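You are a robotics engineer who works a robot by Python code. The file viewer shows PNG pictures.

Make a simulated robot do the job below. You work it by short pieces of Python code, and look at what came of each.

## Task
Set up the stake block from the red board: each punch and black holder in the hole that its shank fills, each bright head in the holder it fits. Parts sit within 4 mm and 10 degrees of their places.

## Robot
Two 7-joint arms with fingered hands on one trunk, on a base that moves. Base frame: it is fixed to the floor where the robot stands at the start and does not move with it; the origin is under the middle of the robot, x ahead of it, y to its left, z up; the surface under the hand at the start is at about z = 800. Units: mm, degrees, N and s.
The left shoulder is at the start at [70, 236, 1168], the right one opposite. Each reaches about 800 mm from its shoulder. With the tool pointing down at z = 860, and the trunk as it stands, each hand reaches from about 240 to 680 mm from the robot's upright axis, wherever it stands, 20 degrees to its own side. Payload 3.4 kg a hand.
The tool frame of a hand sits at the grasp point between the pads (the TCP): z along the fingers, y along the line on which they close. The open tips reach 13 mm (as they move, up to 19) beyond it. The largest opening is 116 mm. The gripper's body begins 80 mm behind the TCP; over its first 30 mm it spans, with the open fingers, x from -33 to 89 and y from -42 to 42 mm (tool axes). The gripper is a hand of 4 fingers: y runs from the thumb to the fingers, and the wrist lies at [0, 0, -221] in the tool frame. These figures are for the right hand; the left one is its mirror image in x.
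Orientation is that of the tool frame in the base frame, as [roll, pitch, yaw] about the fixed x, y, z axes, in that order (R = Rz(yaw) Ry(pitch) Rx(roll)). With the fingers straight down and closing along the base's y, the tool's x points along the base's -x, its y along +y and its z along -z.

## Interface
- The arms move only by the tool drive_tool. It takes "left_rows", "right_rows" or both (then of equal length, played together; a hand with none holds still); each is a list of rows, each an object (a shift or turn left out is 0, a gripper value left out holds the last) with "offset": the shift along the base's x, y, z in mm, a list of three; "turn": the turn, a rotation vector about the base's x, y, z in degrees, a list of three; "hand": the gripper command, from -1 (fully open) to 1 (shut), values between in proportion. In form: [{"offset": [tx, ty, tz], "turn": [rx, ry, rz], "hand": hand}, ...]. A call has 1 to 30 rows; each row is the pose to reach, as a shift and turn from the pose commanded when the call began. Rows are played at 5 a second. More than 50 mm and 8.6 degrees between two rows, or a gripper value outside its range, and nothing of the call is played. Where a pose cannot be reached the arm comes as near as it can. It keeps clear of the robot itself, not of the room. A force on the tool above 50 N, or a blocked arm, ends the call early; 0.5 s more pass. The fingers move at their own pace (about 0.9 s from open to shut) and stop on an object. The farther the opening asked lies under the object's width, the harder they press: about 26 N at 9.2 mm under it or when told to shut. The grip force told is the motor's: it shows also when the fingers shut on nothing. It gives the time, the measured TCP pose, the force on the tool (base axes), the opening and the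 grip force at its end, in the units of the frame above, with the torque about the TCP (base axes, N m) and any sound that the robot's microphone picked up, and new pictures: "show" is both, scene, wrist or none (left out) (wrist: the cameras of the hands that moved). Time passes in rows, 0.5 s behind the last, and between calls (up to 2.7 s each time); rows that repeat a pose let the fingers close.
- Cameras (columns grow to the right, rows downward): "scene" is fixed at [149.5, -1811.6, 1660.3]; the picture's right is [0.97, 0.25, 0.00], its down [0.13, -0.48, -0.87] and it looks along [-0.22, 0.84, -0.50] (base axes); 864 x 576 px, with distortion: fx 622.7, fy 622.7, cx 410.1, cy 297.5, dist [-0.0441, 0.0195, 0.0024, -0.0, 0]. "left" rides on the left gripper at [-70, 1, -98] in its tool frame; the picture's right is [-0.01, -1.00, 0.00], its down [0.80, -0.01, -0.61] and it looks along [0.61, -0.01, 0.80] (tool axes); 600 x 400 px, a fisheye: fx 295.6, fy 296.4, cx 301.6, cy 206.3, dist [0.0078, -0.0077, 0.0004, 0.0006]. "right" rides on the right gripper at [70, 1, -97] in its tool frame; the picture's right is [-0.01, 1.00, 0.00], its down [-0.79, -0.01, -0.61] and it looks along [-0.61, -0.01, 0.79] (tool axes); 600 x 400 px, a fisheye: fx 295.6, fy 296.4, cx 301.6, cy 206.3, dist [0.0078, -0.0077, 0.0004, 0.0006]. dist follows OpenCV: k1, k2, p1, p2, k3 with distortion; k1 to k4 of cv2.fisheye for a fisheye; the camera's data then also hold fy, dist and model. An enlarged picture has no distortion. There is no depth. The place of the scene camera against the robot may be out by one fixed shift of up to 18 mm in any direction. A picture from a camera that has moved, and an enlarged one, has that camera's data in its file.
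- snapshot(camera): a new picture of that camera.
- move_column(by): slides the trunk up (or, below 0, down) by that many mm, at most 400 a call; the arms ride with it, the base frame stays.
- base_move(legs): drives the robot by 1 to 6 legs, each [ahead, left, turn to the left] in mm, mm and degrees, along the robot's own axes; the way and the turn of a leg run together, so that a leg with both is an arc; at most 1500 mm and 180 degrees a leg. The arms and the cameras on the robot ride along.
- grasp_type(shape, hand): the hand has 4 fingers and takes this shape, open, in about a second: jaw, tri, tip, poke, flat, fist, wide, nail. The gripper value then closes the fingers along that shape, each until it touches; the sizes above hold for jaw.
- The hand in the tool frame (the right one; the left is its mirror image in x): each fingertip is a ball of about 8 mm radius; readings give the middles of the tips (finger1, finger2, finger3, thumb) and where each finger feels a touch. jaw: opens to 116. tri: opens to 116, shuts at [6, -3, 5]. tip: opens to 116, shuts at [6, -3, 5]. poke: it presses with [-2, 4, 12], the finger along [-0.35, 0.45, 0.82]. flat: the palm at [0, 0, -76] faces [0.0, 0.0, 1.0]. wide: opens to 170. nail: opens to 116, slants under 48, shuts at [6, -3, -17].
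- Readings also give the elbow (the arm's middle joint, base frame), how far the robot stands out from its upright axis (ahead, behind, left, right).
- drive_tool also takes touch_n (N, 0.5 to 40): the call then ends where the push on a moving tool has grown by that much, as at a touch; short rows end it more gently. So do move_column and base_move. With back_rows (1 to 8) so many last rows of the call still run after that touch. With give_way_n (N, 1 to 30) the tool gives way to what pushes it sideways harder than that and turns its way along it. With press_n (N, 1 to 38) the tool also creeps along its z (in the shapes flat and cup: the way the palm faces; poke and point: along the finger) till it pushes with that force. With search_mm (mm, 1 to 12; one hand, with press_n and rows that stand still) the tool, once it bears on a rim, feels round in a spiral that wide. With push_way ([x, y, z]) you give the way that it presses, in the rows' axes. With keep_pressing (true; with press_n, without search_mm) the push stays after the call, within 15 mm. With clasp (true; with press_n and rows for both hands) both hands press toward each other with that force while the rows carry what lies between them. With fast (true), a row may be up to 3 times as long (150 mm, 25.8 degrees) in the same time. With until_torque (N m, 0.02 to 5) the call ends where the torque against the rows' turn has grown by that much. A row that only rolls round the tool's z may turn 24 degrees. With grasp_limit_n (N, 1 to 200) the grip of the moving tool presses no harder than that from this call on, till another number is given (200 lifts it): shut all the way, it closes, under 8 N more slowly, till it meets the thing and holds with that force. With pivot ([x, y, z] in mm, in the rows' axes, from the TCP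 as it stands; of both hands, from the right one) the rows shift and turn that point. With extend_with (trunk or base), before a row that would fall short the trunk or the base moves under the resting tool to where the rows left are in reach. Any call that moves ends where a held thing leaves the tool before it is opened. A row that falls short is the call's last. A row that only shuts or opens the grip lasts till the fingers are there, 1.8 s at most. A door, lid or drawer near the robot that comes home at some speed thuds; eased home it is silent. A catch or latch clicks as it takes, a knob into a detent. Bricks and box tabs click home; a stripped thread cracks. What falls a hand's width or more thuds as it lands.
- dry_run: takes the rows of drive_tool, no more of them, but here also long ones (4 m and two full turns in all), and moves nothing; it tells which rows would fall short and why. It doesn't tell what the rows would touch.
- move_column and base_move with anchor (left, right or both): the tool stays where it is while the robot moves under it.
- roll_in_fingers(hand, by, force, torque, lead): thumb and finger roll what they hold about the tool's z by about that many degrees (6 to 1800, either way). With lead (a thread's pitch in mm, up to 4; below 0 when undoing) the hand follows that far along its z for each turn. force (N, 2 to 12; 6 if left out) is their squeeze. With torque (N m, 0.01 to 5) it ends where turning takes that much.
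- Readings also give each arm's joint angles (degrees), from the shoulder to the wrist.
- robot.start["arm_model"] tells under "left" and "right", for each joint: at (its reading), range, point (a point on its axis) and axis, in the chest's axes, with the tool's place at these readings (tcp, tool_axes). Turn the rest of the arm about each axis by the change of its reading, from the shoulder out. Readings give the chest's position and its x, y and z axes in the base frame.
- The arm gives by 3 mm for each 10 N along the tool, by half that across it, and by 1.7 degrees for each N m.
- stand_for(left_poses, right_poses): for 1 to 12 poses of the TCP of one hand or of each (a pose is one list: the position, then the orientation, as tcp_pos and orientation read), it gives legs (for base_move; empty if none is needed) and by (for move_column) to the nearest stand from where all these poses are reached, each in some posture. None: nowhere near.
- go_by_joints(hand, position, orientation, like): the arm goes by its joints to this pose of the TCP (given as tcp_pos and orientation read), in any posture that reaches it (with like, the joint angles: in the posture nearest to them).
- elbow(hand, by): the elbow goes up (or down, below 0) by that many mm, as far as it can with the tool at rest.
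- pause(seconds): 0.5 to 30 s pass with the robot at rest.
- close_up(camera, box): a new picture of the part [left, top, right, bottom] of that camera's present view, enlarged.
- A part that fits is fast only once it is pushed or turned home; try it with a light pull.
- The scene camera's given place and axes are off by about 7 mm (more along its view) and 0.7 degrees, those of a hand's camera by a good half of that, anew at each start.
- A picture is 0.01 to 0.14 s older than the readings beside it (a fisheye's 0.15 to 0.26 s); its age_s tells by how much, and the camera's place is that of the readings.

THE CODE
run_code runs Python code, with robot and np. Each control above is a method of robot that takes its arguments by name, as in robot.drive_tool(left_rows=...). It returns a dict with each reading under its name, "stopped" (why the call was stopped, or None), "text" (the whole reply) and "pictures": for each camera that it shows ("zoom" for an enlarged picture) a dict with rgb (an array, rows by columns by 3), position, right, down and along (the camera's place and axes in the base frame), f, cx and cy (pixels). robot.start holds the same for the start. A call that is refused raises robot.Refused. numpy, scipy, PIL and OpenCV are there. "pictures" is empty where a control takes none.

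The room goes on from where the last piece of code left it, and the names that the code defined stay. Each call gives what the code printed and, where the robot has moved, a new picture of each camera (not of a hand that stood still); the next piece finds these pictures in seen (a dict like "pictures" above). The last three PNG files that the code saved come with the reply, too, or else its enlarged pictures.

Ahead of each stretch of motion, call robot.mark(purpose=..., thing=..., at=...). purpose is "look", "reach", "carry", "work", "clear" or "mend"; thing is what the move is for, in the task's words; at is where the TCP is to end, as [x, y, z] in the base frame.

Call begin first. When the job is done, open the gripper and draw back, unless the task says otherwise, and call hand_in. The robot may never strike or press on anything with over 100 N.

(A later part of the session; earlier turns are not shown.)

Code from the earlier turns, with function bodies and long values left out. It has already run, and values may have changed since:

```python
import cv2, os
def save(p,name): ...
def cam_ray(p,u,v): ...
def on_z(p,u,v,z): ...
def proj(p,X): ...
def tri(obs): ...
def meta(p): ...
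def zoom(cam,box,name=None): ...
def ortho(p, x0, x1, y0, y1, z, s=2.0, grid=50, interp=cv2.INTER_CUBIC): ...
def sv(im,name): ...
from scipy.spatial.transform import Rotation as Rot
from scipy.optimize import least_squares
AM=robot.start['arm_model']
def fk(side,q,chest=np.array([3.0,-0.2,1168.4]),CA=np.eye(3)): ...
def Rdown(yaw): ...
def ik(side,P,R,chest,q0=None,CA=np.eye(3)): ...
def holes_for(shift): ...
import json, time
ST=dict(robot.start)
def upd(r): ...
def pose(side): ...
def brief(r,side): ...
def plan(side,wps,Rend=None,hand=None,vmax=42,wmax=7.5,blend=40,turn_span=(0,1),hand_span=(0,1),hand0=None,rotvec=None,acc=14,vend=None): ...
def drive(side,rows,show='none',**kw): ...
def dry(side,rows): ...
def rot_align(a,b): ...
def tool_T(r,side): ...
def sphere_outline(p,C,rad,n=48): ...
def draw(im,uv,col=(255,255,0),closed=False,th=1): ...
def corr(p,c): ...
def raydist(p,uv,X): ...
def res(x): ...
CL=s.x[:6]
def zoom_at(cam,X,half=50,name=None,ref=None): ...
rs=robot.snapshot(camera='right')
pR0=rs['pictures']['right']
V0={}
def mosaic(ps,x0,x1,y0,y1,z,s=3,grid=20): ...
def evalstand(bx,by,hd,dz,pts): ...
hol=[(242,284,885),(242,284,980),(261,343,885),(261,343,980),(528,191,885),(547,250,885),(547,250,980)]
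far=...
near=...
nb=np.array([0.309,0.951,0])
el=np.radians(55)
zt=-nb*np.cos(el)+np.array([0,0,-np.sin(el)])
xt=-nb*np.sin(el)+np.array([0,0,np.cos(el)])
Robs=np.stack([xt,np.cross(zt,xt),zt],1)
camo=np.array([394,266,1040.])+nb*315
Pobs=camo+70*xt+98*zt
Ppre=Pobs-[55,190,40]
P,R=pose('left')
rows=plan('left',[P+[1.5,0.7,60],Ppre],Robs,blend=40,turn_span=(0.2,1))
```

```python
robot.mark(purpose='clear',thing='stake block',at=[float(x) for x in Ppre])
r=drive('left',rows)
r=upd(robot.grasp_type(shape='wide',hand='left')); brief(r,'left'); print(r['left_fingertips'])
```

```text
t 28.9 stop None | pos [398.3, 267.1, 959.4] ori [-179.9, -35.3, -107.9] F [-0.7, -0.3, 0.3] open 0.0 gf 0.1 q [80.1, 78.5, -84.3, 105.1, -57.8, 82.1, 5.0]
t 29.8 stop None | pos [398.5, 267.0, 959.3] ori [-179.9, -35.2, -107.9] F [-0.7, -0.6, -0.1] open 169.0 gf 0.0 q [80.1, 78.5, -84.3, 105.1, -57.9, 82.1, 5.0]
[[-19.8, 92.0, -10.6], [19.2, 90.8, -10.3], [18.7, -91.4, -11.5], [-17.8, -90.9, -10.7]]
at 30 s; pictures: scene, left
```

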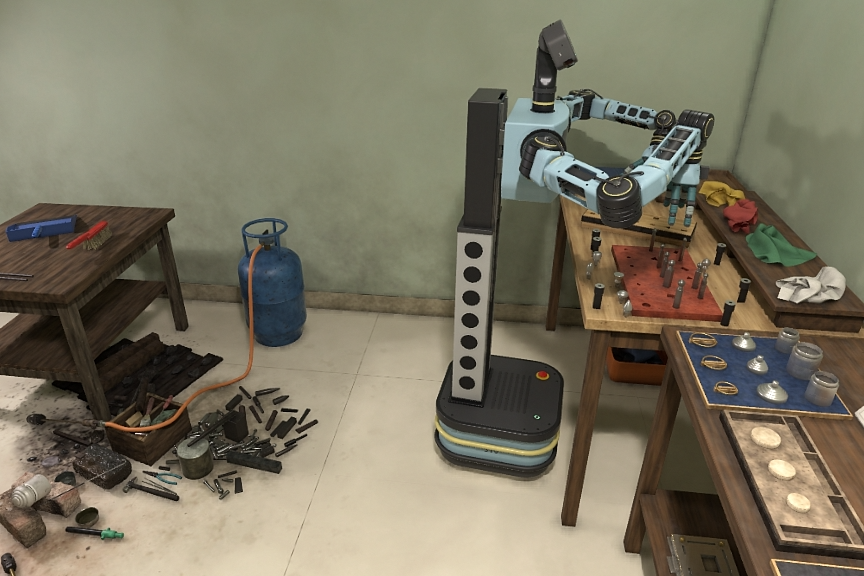

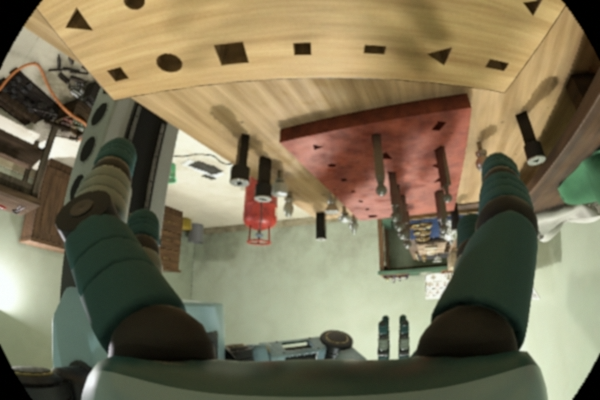

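```python
pL1=robot.snapshot(camera='left')['pictures']['left']
VL1=[zoom('left',b) for b in ([50,0,150,100],[120,0,220,100],[190,0,290,100],[260,0,360,100],[330,0,430,100],[400,0,500,100],[460,0,560,100])]
print([v['f'] for v in VL1])
sv(mosaic([corr(v,CL) for v in VL1],190,600,140,400,841,3),'a1.png')
zl7=zoom('left',[215,120,315,220],'a2.png')
zl8=zoom('left',[455,85,565,195],'a3.png')
```

```text
[646.9, 977.4, 1170.9, 1269.4, 1129.5, 921.8, 610.7]
at 30 s; pictures: a1.png, a2.png, a3.png
```

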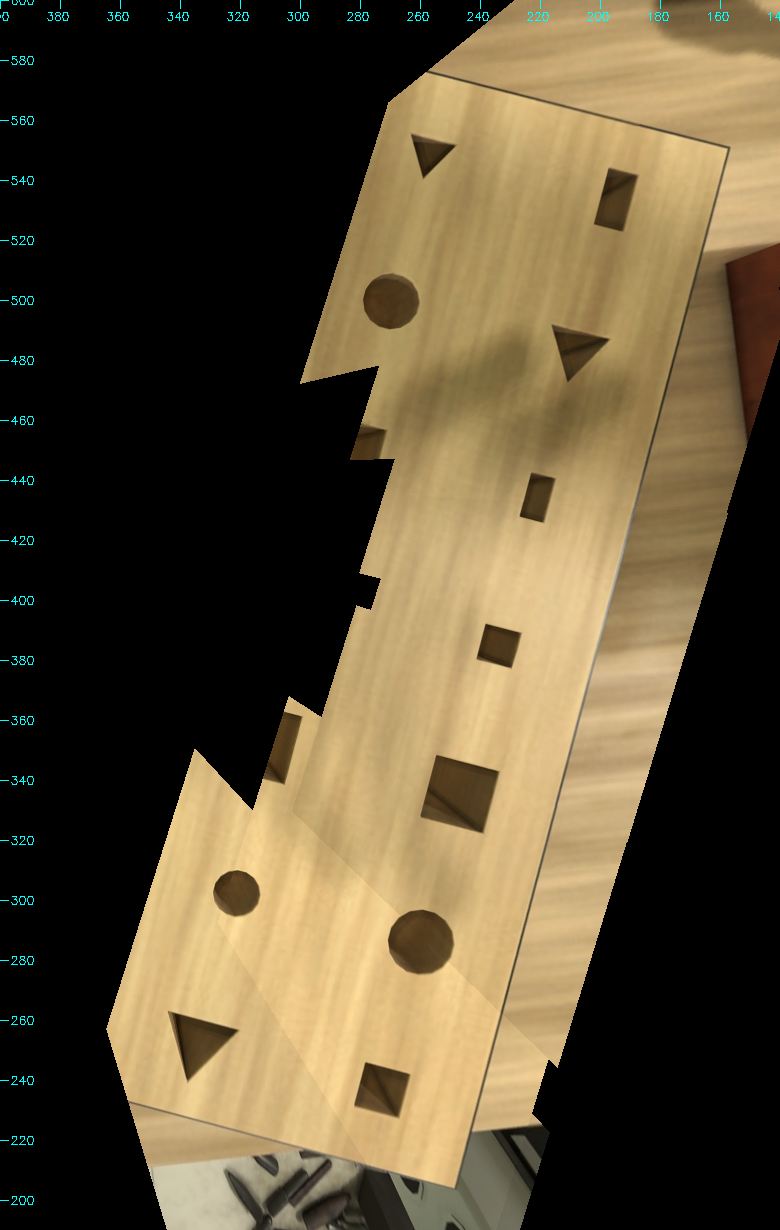

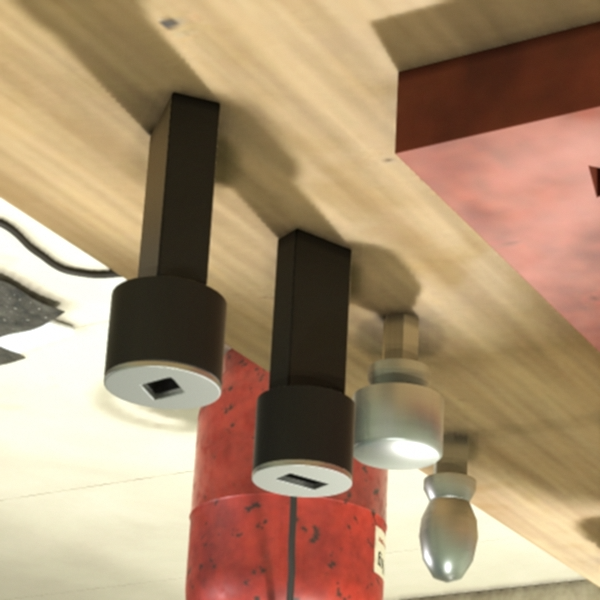

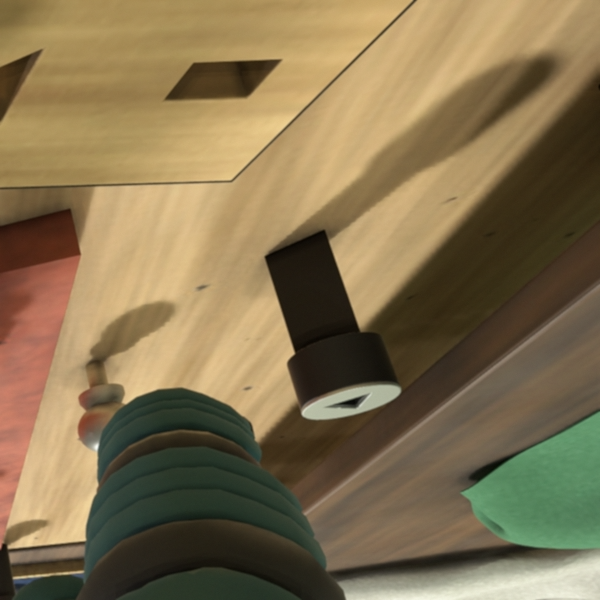

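```python
V0['H1']=zoom_at('right',(255,62,850),50,ref=pR0); V0['H2']=zoom_at('right',(255,0,850),50,ref=pR0)
robot.mark(purpose='reach',thing='black holder',at=[570.0,-305.0,865.0])
r=upd(robot.move_column(by=40)); print(r['stopped'])
r=upd(robot.base_move(legs=[[60,190,0]])); print(r['stopped'],r['robot x, y, heading'])
r=upd(robot.grasp_type(shape='tip',hand='right')); print(r['text'])
```

```text
None
None [58.9, 189.0, -0.3]
time_s: 34.2
left_tcp_pos: [460.6, 459.0, 999.5]
left_orientation: [-179.9, -35.3, -107.9]
left_contact_force: [-0.3, -0.2, 0.4]
left_ft_torque: [0.0, -0.04, 0.01]
left_opening: 167.6
left_gripper_force: 0.1
left_shape: wide
left_fingertips: [[-18.9, 94.3, -13.8], [18.5, 91.7, -11.9], [18.8, -94.5, -12.7], [-19.2, -92.7, -12.1]]
left_joint angles: [85.6, 78.6, -89.8, 105.1, -56.8, 81.8, 4.8]
left_elbow: [213.5, 687.5, 1204.1]
right_tcp_pos: [485.8, -18.5, 1096.2]
right_orientation: [-179.9, -0.1, -179.9]
right_contact_force: [-0.1, 0.5, 0.0]
right_ft_torque: [0.01, 0.01, 0.04]
right_opening: 116.3
right_gripper_force: 0.1
right_shape: tip
right_fingertips: [[19.4, 66.0, 4.8], [-18.9, 66.2, 5.8], [-19.3, -66.2, 5.0], [18.5, -66.2, 4.7]]
right_joint angles: [79.6, 50.8, -57.7, 112.0, -87.0, 114.8, 150.0]
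right_elbow: [324.2, -245.0, 1188.5]
trunk travel left (down, up): [-716.0, 224.0]
robot x, y, heading: [58.9, 189.0, -0.3]
stands out: [507.0, 263.0, 561.0, 506.0]
chest position: [63.2, 190.9, 1209.2]
chest axes: [[1.0, -0.0003, -0.0025], [0.0003, 1.0, -0.0005], [0.0025, 0.0005, 1.0]]
at 34 s; pictures: scene, right, left, 069_zoom.png, 070_zoom.png
```

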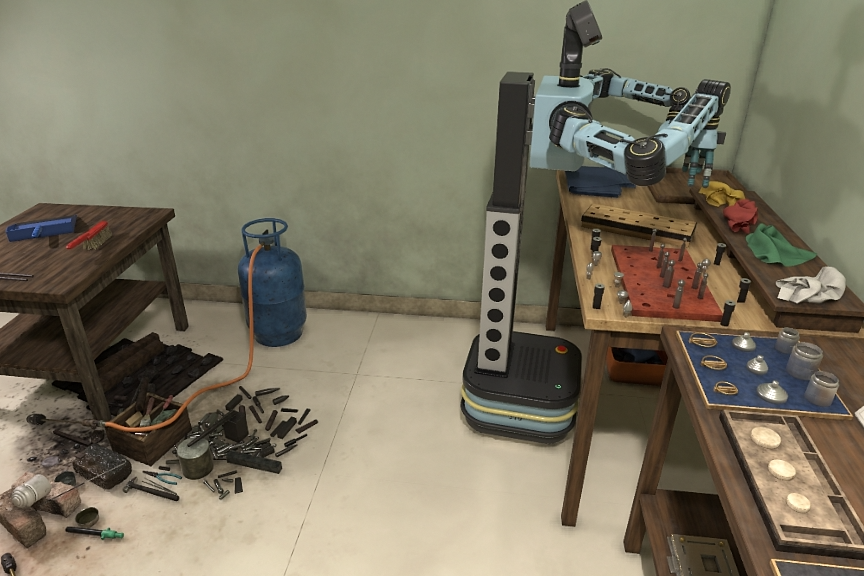

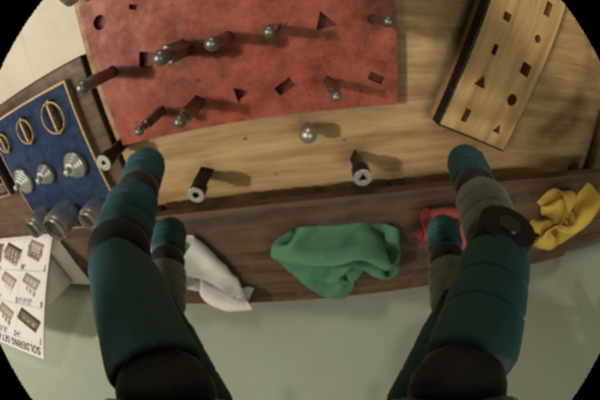

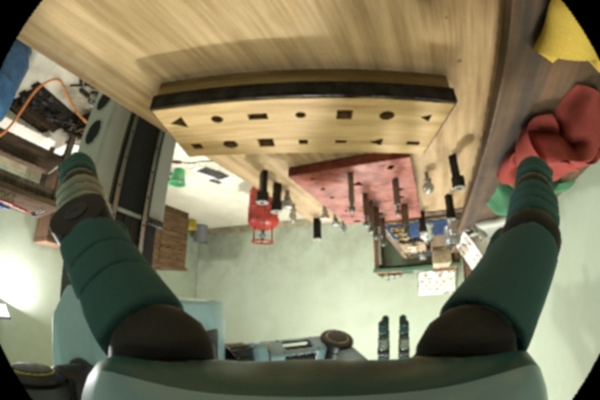

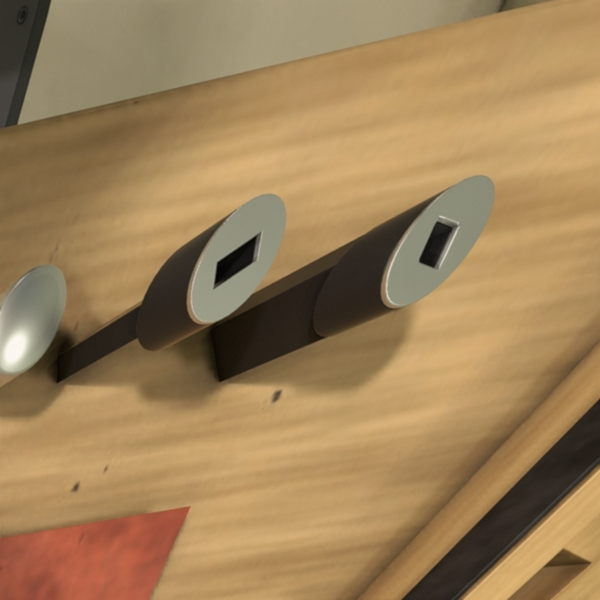

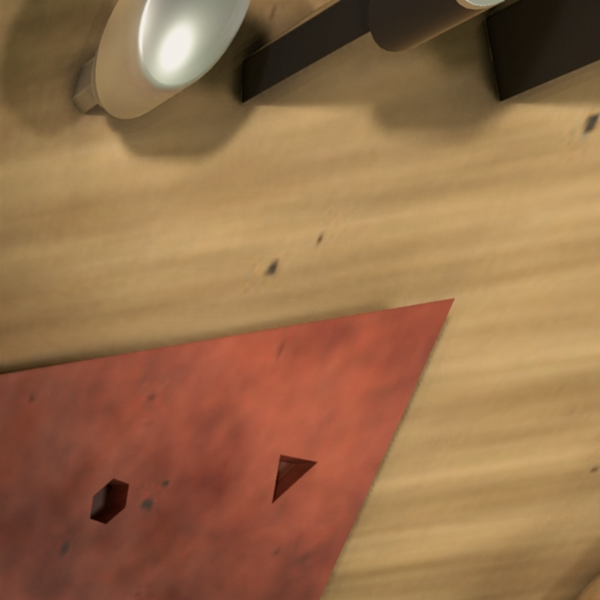

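```python
pR1=robot.snapshot(camera='right')['pictures']['right']; T1=pose('right'); tips1=np.array(ST['right_fingertips'])
V1={}
for nm,X in dict(a=(440,20,822),b=(490,-70,822),c=(470,-210,822),d=(500,70,822),H6=(600,45,840),H5=(620,-170,840),H4=(570,-305,840),hb=(555,-20,830),k1=(515,235,841),k2=(410,260,841)).items():
    V1[nm]=zoom_at('right',X,50,ref=pR1)
FT1=[zoom_at('right',T1[0]+T1[1]@t,50,ref=pR1) for t in tips1]
ims=[]
for z,t in zip(FT1,tips1):
    im=z['rgb'].copy(); draw(im,sphere_outline(z,T1[0]+T1[1]@t,8)); ims.append(im)
sv(np.vstack([np.hstack(ims[:2]),np.hstack(ims[2:])]),'a1.png')
sv(np.vstack([np.hstack([V1['H6']['rgb'],V1['H5']['rgb']]),np.hstack([V1['H4']['rgb'],V1['hb']['rgb']])]),'a2.png')
sv(mosaic(list(V1.values())+[pR1],330,640,-330,340,820,2),'a3.png')
```

```text
at 34 s; pictures: a1.png, a2.png, a3.png
```

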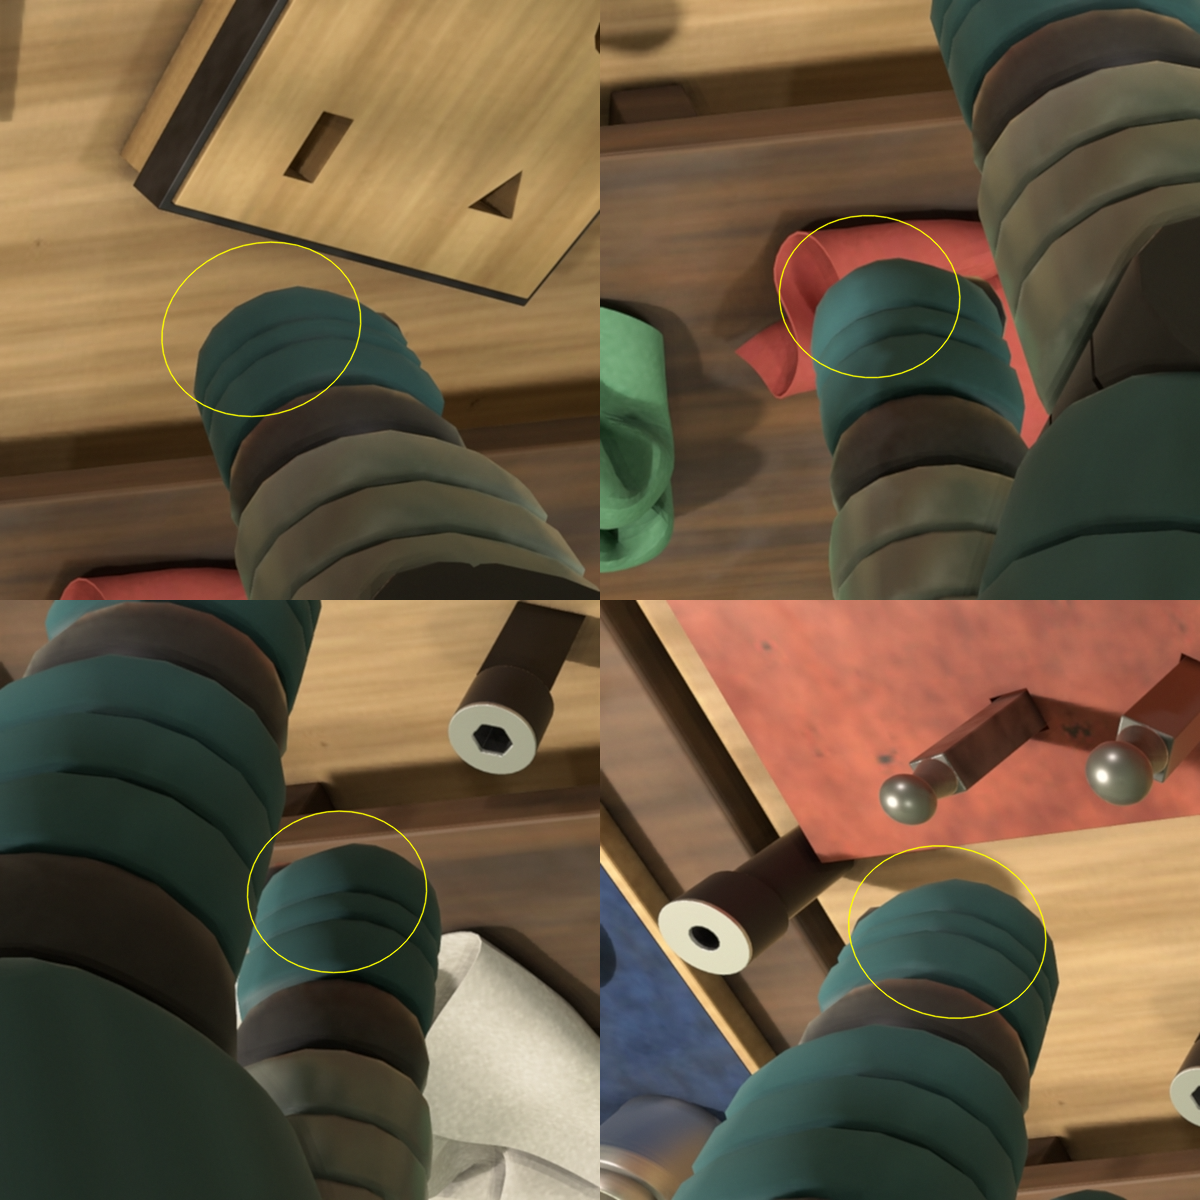

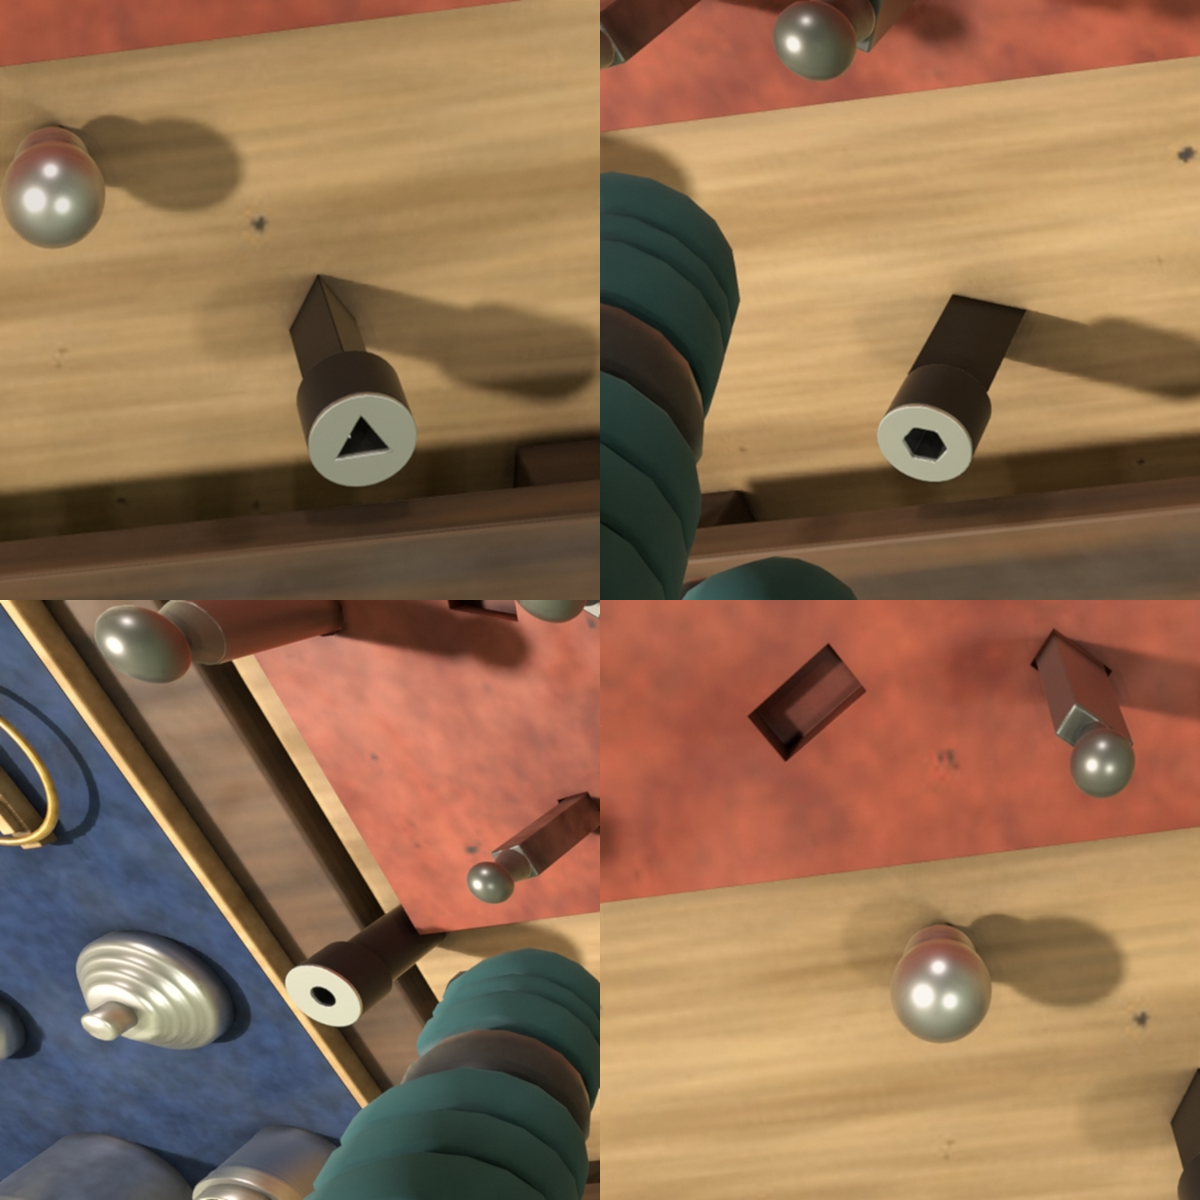

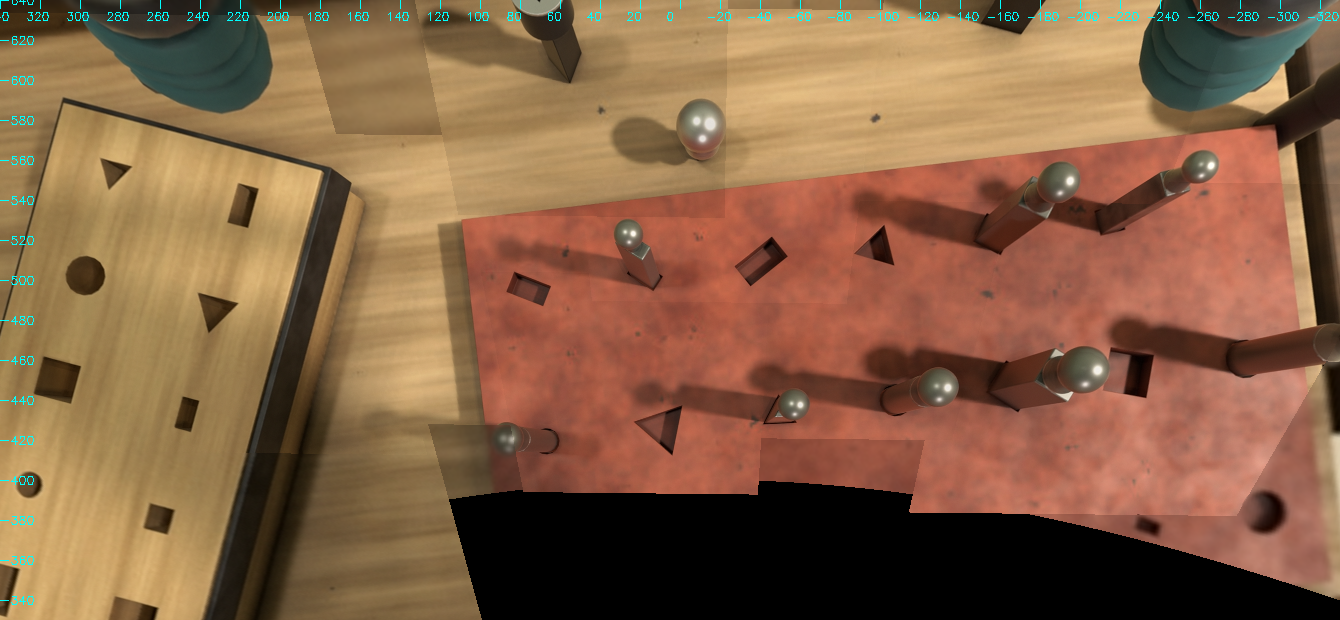

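```python
from scipy.ndimage import map_coordinates, gaussian_filter
def poly(kind,a,b=None):
    if kind=='round': t=np.arange(16)*2*np.pi/16; return np.c_[np.cos(t),np.sin(t)]*a/2
    if kind=='circ': t=np.arange(36)*2*np.pi/36; return np.c_[np.cos(t),np.sin(t)]*a/2
    if kind=='sq': return np.array([[1,1],[-1,1],[-1,-1],[1,-1]])*a/2
    if kind=='rect': return np.array([[a,b],[-a,b],[-a,-b],[a,-b]])/2
    if kind=='tri': t=np.radians([60,180,300]); return np.c_[np.cos(t),np.sin(t)]*a/np.sqrt(3)
    if kind=='hex': t=np.arange(6)*np.pi/3; return np.c_[np.cos(t),np.sin(t)]*a/np.sqrt(3)
    if kind=='dia': return np.array([[a,0],[0,b],[-a,0],[0,-b]])/2
def ring(V,z=0.,n=None):
    """samples (CCW polygon): points, tangents"""
    V=np.asarray(V,float); W=np.roll(V,-1,0); n=n or max(1,24//len(V))
    t=(np.linspace(0.15,0.85,n) if n>1 else np.array([0.5]))[None,:,None]
    P=(V[:,None]*(1-t)+W[:,None]*t).reshape(-1,2); T=np.repeat(W-V,n,0); T/=np.linalg.norm(T,axis=1,keepdims=True)
    return np.c_[P,np.full(len(P),z)],np.c_[T,np.zeros(len(T))]
def Rz(a): return Rot.from_euler('z',a,degrees=True).as_matrix()
def prep(p):
    if '_g' not in p: p['_g']=[gaussian_filter(p['rgb'][...,k].astype(np.float32),0.8) for k in range(3)]
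    return p['_g']
def find_edges(p,q,P,T,rad,pol=0,thr=2.0):
    """p picture, q corrected camera; rad in mm. pol=+1: brighter on the outside of a CCW ring seen from above"""
    uv=proj(q,P); t=proj(q,P+0.05*T)-uv; t/=np.maximum(np.linalg.norm(t,axis=1,keepdims=True),1e-9)
    n=np.c_[-t[:,1],t[:,0]]
    v=P-q['position']; side=np.cross(v,T); side/=np.maximum(np.linalg.norm(side,axis=1,keepdims=True),1e-9)
    sc=np.abs(((proj(q,P+0.05*side)-uv)*n).sum(1))/0.05      # px per mm
    H,W=p['rgb'].shape[:2]; Rr=max(2.5,rad*np.median(sc)); s=np.arange(-Rr-1,Rr+1.01,0.5)
    prof=0
    for o in (-1.5,0,1.5):
        xy=uv[:,None]+n[:,None]*s[None,:,None]+t[:,None]*o
        prof=prof+np.stack([map_coordinates(g,[xy[...,1],xy[...,0]],order=1,mode='nearest') for g in prep(p)],-1)/3
    d=prof[:,2:]-prof[:,:-2]; s=s[1:-1]; mag=np.linalg.norm(d,axis=-1)/np.sqrt(3)
    pol=np.broadcast_to(pol,len(P))[:,None]
    mag=np.where(pol*d.sum(-1)<0,0,mag)
    sco=mag*np.exp(-0.5*(s/(Rr*0.9))**2); k=np.clip(sco.argmax(1),1,len(s)-2); i=np.arange(len(P))
    a,b,c=mag[i,k-1],mag[i,k],mag[i,k+1]; off=s[k]+0.5*np.clip(0.5*(a-c)/np.minimum(a-2*b+c,-1e-6),-1,1)
    ok=(b>thr)&(b>=a*0.98)&(b>=c*0.98)&(uv[:,0]>4)&(uv[:,0]<W-5)&(uv[:,1]>4)&(uv[:,1]<H-5)&((v@q['along'])>0)
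    return uv+n*off[:,None],n,sc,ok
def fit(items,x0,prior,rads=(3,1.5,0.8,0.5),sig=0.12,verbose=True):
    """items: list of (picture, f(x)->(camera,P,T,pol,mask))"""
    x=np.array(x0,float)
    for rad in rads:
        M=[]
        for p,f in items:
            q,P,T,pol,mask=f(x); uv,n,sc,ok=find_edges(p,q,P,T,rad,pol); ok&=mask; M.append((uv[ok],n[ok],sc[ok],ok))
        s_=max(sig,rad/5)
        def raw(x):
            out=[]
            for (p,f),(uv,n,sc,ok) in zip(items,M):
                q,P=f(x)[:2]; out.append(((proj(q,P[ok])-uv)*n).sum(1)/sc)
            return out
        def res(x):
            e=np.concatenate(raw(x))/s_
            return np.r_[np.sign(e)*np.sqrt(2*np.log1p(e*e/2)),prior(x)]
        s=least_squares(res,x,x_scale='jac',max_nfev=25); x=s.x
    rr=raw(x)
    try: sd=np.sqrt(np.diag(np.linalg.inv(s.jac.T@s.jac)))
    except Exception: sd=np.full(len(x),np.nan)
    if verbose: print('fit:',[(len(e),round(float(np.median(np.abs(e))),2) if len(e) else None) for e in rr])
    return x,sd,M
HOLES={'A0':('sq',15),'A1':('round',21.5),'A2':('sq',21),'A3':('sq',12),'A4':('rect',15,8),'A5':('tri',19.5),'A6':('rect',19,10),
       'B0':('tri',24),'B1':('round',15),'B2':('rect',23,11.5),'B3':('round',12),'B4':('sq',18),'B5':('round',18.5),'B6':('tri',15.5)}
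BP=[51.2,62.0]
def hole_xy(h,bp=None):
    bp=BP if bp is None else bp
    return np.array([(int(h[1])-3)*bp[0],bp[1]/2*(1 if h[0]=='B' else -1)])
def block_samples(H=None,bp=None,skip=()):
    H=H or HOLES; Ps,Ts=[],[]
    for h,s in H.items():
        if h in skip: continue
        P,T=ring(poly(*s)+hole_xy(h,bp)); Ps.append(P); Ts.append(T)
    return np.vstack(Ps),np.vstack(Ts)
def unpack(x):
    H={}; i=0
    for h,s in HOLES.items(): k=len(s)-1; H[h]=(s[0],*x[i:i+k]); i+=k
    return H
sz0=np.concatenate([s[1:] for s in HOLES.values()]); NS=len(sz0)
pL2=robot.snapshot(camera='left')['pictures']['left']
BK=np.array([393.,265.,841.,-14.8])
def bk_pt(h,z=0,bk=None):
    bk=BK if bk is None else bk
    return Rz(bk[3])@np.r_[hole_xy(h),z]+bk[:3]
VL2=[zoom_at('left',(bk_pt('A%d'%k)+bk_pt('B%d'%k))/2,50,ref=corr(pL2,CL)) for k in (0,2,4,6)]
def mk(p,c0,ci):
    def f(x):
        P,T=block_samples(unpack(x[:NS]),x[NS:NS+2]); R=Rz(BK[3])
        q=corr(corr(p,c0),x[NS+2+6*ci:NS+8+6*ci]); return q,P@R.T+BK[:3],T@R.T,1,np.ones(len(P),bool)
    return p,f
CR=np.array([-2.2,-2.5,0,0,0,0.])
items=[mk(p,CL,0) for p in VL1[::2]]+[mk(V1[k],CR,1) for k in('k1','k2')]+[mk(p,CL,2) for p in VL2]
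def prior(x): return np.r_[(x[:NS]-sz0)/2,(x[NS:NS+2]-[51.2,62])/[0.05,1],x[NS+2:]/np.tile([4,4,4,1,1,1],3)]
t0=time.time(); x,sd,M=fit(items,np.r_[sz0,BP,np.zeros(18)],prior,rads=(5,3,1.5,0.8,0.5)); print(time.time()-t0)
print({h:(s[0],*np.round(s[1:],2).tolist()) for h,s in unpack(x[:NS]).items()}); print(x[NS:NS+2],x[NS+2:].reshape(3,6))
def overlay(p,f,x,M=None,col=(0,255,0)):
    im=p['rgb'].copy(); q,P,T,pol,mask=f(x)
    for a,b in zip(proj(q,(P-0.5*T)[mask]),proj(q,(P+0.5*T)[mask])):
        if np.abs(np.r_[a,b]).max()<2000: draw(im,[a,b],col)
    return im
ims=[overlay(p,f,x) for p,f in items]
sv(np.vstack([np.hstack(ims[4:6]),np.hstack(ims[7:9])]),'a1.png')
```

```text
fit: [(62, 0.04), (40, 0.05), (40, 0.02), (64, 0.03), (135, 0.03), (229, 0.05), (74, 0.04), (118, 0.04), (125, 0.04), (86, 0.04)]
85.03219723701477
{'A0': ('sq', 15.17), 'A1': ('round', 22.02), 'A2': ('sq', 21.42), 'A3': ('sq', 12.09), 'A4': ('rect', 15.21, 7.97), 'A5': ('tri', 19.97), 'A6': ('rect', 19.34, 9.98), 'B0': ('tri', 24.55), 'B1': ('round', 15.67), 'B2': ('rect', 23.44, 11.97), 'B3': ('round', 12.45), 'B4': ('sq', 18.27), 'B5': ('round', 18.9), 'B6': ('tri', 15.59)}
[51.18 63.55] [[ 0.9   1.13  0.19  0.34 -0.25 -0.08]
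 [-9.39  2.16 -0.92 -0.47  0.01  0.08]
 [-0.8  -1.57 -3.31  0.26 -0.22 -0.07]]
at 34 s; pictures: a1.png
```

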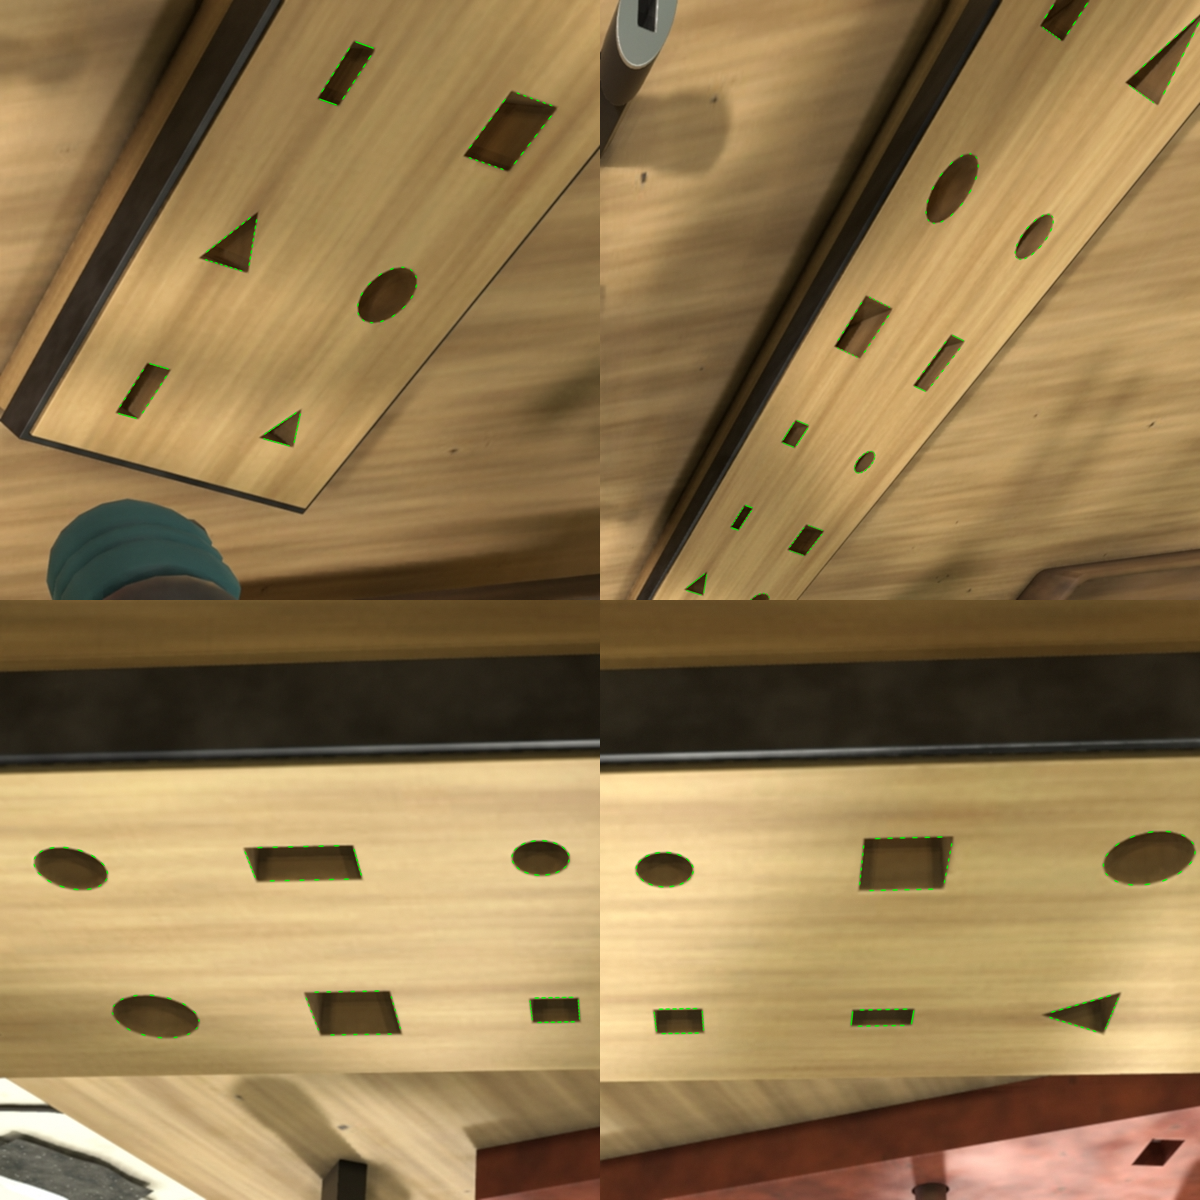

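```python
print(os.cpu_count())
k=50/x[NS]; HOLES={h:(s[0],*(np.round(np.array(s[1:])*k,2).tolist())) for h,s in unpack(x[:NS]).items()}; BP=[50.0,float(x[NS+1]*k)]; print(HOLES,BP)
_c={}
def corr(p,c):
    if '_R' not in p:
        R=np.stack([p['right'],p['down'],p['along']],1); U,_,Vt=np.linalg.svd(R); R=U@Vt
    else: R=p['_R']
    R2=R@cv2.Rodrigues(np.radians(np.asarray(c[3:6],float)))[0]
    q=dict(p); q['position']=p['position']+R@np.asarray(c[:3],float); q['right'],q['down'],q['along']=R2.T; q['_R']=R2
    return q
def Rz(a): a=np.radians(a); c,s=np.cos(a),np.sin(a); return np.array([[c,-s,0],[s,c,0],[0,0,1.]])
def Rv(v): return cv2.Rodrigues(np.radians(np.asarray(v,float)))[0]
c=lambda p:corr(p,CR)
print('H5 top',tri([(c(V0['g']),298,458),(c(V1['H5']),324,443)]))
print('H5 foot',tri([(c(V0['g']),250,274),(c(V1['H5']),353,295)]),tri([(c(V0['g']),322,288),(c(V1['H5']),426,309)]))
print('H6 top',on_z(c(V1['H6']),362,440,872),'foot',on_z(c(V1['H6']),np.array([319,290,359.]),np.array([275,329,322.]),800))
print('H4 top',on_z(c(V1['H4']),323,395,872))
sv(np.hstack([V0['h']['rgb'],V0['f']['rgb']]),'a1.png')
```

```text
2
{'A0': ('sq', 14.82), 'A1': ('round', 21.51), 'A2': ('sq', 20.93), 'A3': ('sq', 11.81), 'A4': ('rect', 14.85, 7.79), 'A5': ('tri', 19.51), 'A6': ('rect', 18.89, 9.75), 'B0': ('tri', 23.98), 'B1': ('round', 15.3), 'B2': ('rect', 22.9, 11.7), 'B3': ('round', 12.16), 'B4': ('sq', 17.85), 'B5': ('round', 18.46), 'B6': ('tri', 15.23)} [50.0, 62.08515468742779]
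H5 top (array([ 641.21, -171.64,  864.18]), [0.18963305284437906, 0.18963305284456608])
H5 foot (array([ 632.43, -180.41,  798.24]), [0.2537605142184724, 0.25376051421835377]) (array([ 637.51, -159.22,  798.47]), [0.12952867323793185, 0.12952867323793046])
H6 top [611.61  56.75 872.  ] foot [[605.83  57.04 800.  ]
 [621.4   50.93 800.  ]
 [619.53  69.   800.  ]]
H4 top [ 575.73 -304.27  872.  ]
at 34 s; pictures: a1.png
```

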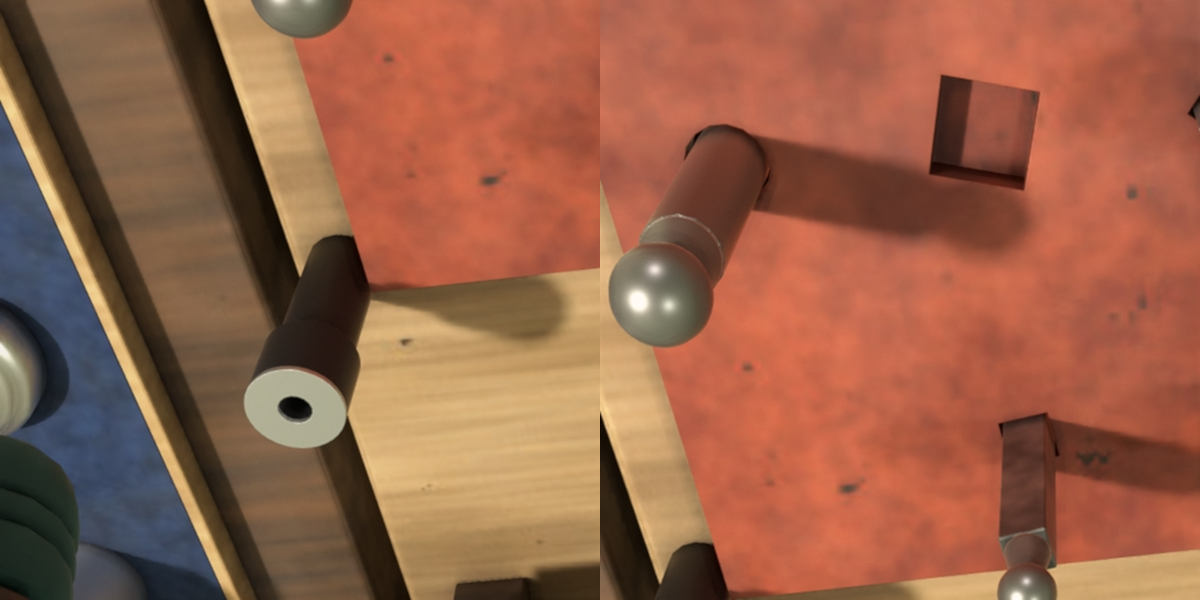

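```python
H4,e=tri([(c(V0['h']),295,408),(c(V1['H4']),323,395)]); print(H4,e)
def hv(op): return 1-op/58.0
Rg=Rdown(-130); Pg=np.array([H4[0],H4[1],950])-Rg@np.array([9,-3,0])
rows=plan('right',[[560,-230,1030],Pg],Rg,hand=hv(46),hand0=-1,blend=70)
dry('right',rows)
robot.mark(purpose='reach',thing='black holder',at=[float(Pg[0]),float(Pg[1]),861.0])
r=drive('right',rows); print(r['right_fingertips'])
```

```text
[ 579.2  -310.45  864.96] [0.0848862953055396, 0.08488629530561241]
every row is in reach
right fingertips at the last pose, as now bent (base frame): [[519.0, -273.0, 946.0], [544.0, -244.0, 946.0], [645.0, -329.0, 946.0], [620.0, -358.0, 945.0]]
t 37.6 stop None | pos [582.8, -301.8, 949.5] ori [179.8, -0.1, -130.1] F [0.4, -0.7, 0.6] open 45.9 gf 0.0 q [73.3, 62.6, -71.4, 64.5, -98.4, 90.1, 40.8]
[[18.7, 30.9, 4.4], [-19.1, 31.0, 5.1], [-18.9, -30.7, 3.7], [18.5, -31.1, 5.0]]
at 38 s; pictures: scene, right
```

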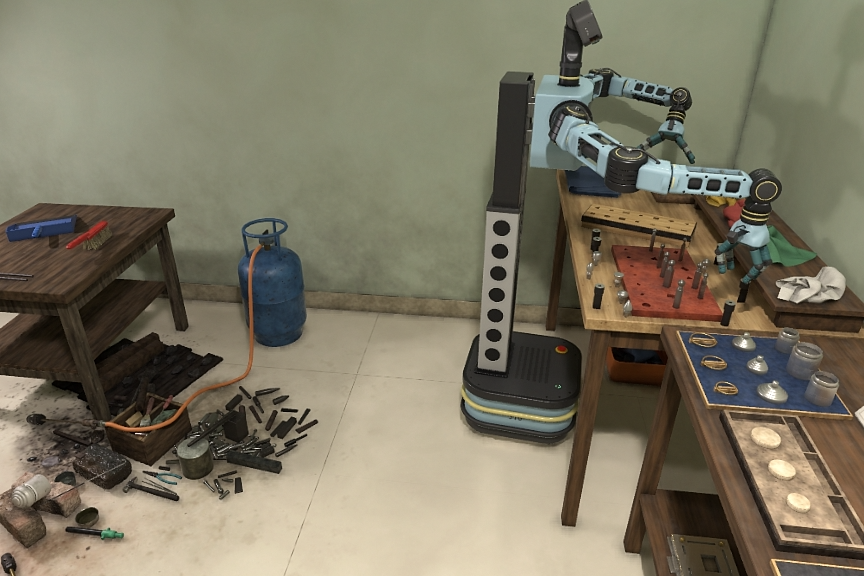

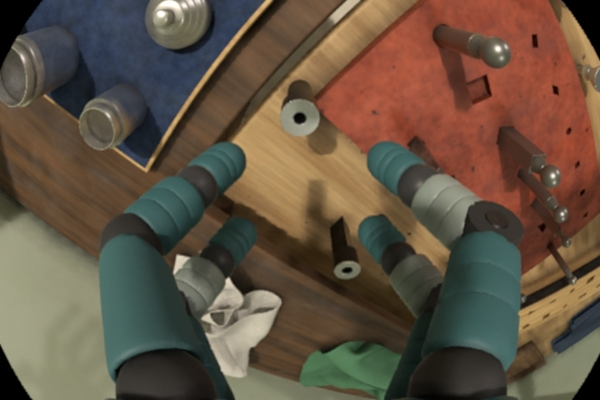

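```python
RH={'t1':('tri',(14,),344,59,-5),'hx':('hex',(11,),350,1,0),'s1':('sq',(9.3,),357,-57.5,0),'r1':('circ',(9.2,),364,-116,0),'rc':('rect',(12.5,7.5),378,-232,70),
    'R':('circ',(21.5,),384.5,-290.5,0),'S':('sq',(21,),454,-223.5,-8),'T':('tri',(24,),427,9,28),'t2':('tri',(19.5,),516,-98.5,-73),'Rc':('rect',(23,11.7),509.5,-40,-50),'rc2':('rect',(19,10),496,76.5,70)}
def hole_obs(p,q,kind,sz,cx,cy,yaw,z=820):
    def f(x):
        P,T=ring(poly(kind,*(np.array(sz)*x[3]))); R=Rz(x[2]); return q,P@R.T+[x[0],x[1],z],T@R.T,1,np.ones(len(P),bool)
    x0=np.array([cx,cy,yaw,1.]); x,sd,M=fit([(p,f)],x0,lambda x:(x-x0)/[5,5,10,0.05],rads=(5,3,1.5,0.8,0.5),verbose=False)
    P=f(x)[1]; uv,n,sc,ok=M[0]; e=np.abs(((proj(q,P[ok])-uv)*n).sum(1)/sc)
    return x,float((e<0.2).sum()/len(P)),f
def best_view(ps,X,c0):
    b=None
    for p in ps:
        q=corr(p,c0); uv=proj(q,np.array(X,float)+np.array([[16,16,0],[-16,16,0],[16,-16,0],[-16,-16,0]]))
        if uv.min()>3 and uv.max()<597 and (b is None or p['f']>b['f']): b=p
    return b
def board_obs(ps,c0,names=None):
    out={}
    for h,(kind,sz,cx,cy,yaw) in RH.items():
        if names and h not in names: continue
        p=best_view(ps,(cx,cy,820),c0)
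        if p is None: continue
        q=corr(p,c0); x,g,f=hole_obs(p,q,kind,sz,cx,cy,yaw)
        print(h,x.round(2),round(g,2),end=' | ')
        if g>0.7: out[h]=(p,proj(q,np.array([x[0],x[1],820.])))
    print(); return out
pR2=robot.snapshot(camera='right')['pictures']['right']; T2=pose('right'); tips2=np.array(ST['right_fingertips']); print(meta(pR2))
V2={h:zoom_at('right',(RH[h][2],RH[h][3],820),50,ref=corr(pR2,CR)) for h in('R','S','rc','r1','s1')}
V2['H4']=zoom_at('right',H4-[0,0,20],50,ref=corr(pR2,CR)); V2['H5']=zoom_at('right',(641,-172,840),50,ref=corr(pR2,CR))
O0=board_obs(list(V0.values()),CR); O1=board_obs(list(V1.values()),CR); O2=board_obs(list(V2.values()),CR)
sv(np.vstack([np.hstack([V2['H4']['rgb'],V2['H5']['rgb']]),np.hstack([V2['S']['rgb'],V2['rc']['rgb']])]),'a1.png')
```

```text
{'position': array([ 535.3, -354.7, 1047. ]), 'right': array([-0.76,  0.65,  0.  ]), 'down': array([0.52, 0.6 , 0.6 ]), 'along': array([ 0.39,  0.46, -0.8 ]), 'f': np.float64(295.6), 'cx': np.float64(301.6), 'cy': np.float64(206.3), 'fy': np.float64(296.4), 'dist': array([ 0.01, -0.01,  0.  ,  0.  ]), 'model': 'fisheye', 'age_s': np.float64(0.241), 'rgb': (400, 600, 3)}
t1 [342.62  56.83  13.4    1.01] 0.21 | hx [348.28  -1.83  15.41   1.02] 1.0 | r1 [ 361.99 -118.21   -0.      1.01] 1.0 | rc [ 375.5  -234.21   69.8     1.02] 0.75 | R [ 382.49 -292.27   -0.      1.03] 1.0 | S [ 451.39 -225.37  -10.22    1.03] 1.0 | T [424.15   6.47  18.62   1.06] 1.0 | t2 [ 513.33 -100.83  -76.29    1.07] 1.0 | Rc [506.38 -43.09 -51.46   1.03] 0.75 | rc2 [493.04  72.91  68.64   1.04] 1.0 | 
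S [ 451.64 -225.38   -9.64    1.03] 0.83 | T [424.42   6.55  18.8    1.06] 1.0 | t2 [ 513.83 -100.37  -76.24    1.07] 1.0 | Rc [506.92 -42.57 -51.08   1.04] 0.75 | rc2 [493.67  73.43  68.64   1.04] 0.75 | 
t1 [342.05  59.1    0.84   1.  ] 0.08 | hx [346.46   0.79  15.98   1.  ] 1.0 | s1 [353.19 -57.03   1.27   0.98] 0.96 | r1 [ 359.83 -114.99    0.      1.  ] 1.0 | rc [ 373.19 -231.41   71.06    1.02] 0.79 | R [ 379.94 -289.98    0.01    1.03] 1.0 | S [ 450.05 -222.51  -10.51    1.04] 0.83 |
at 38 s; pictures: a1.png
```

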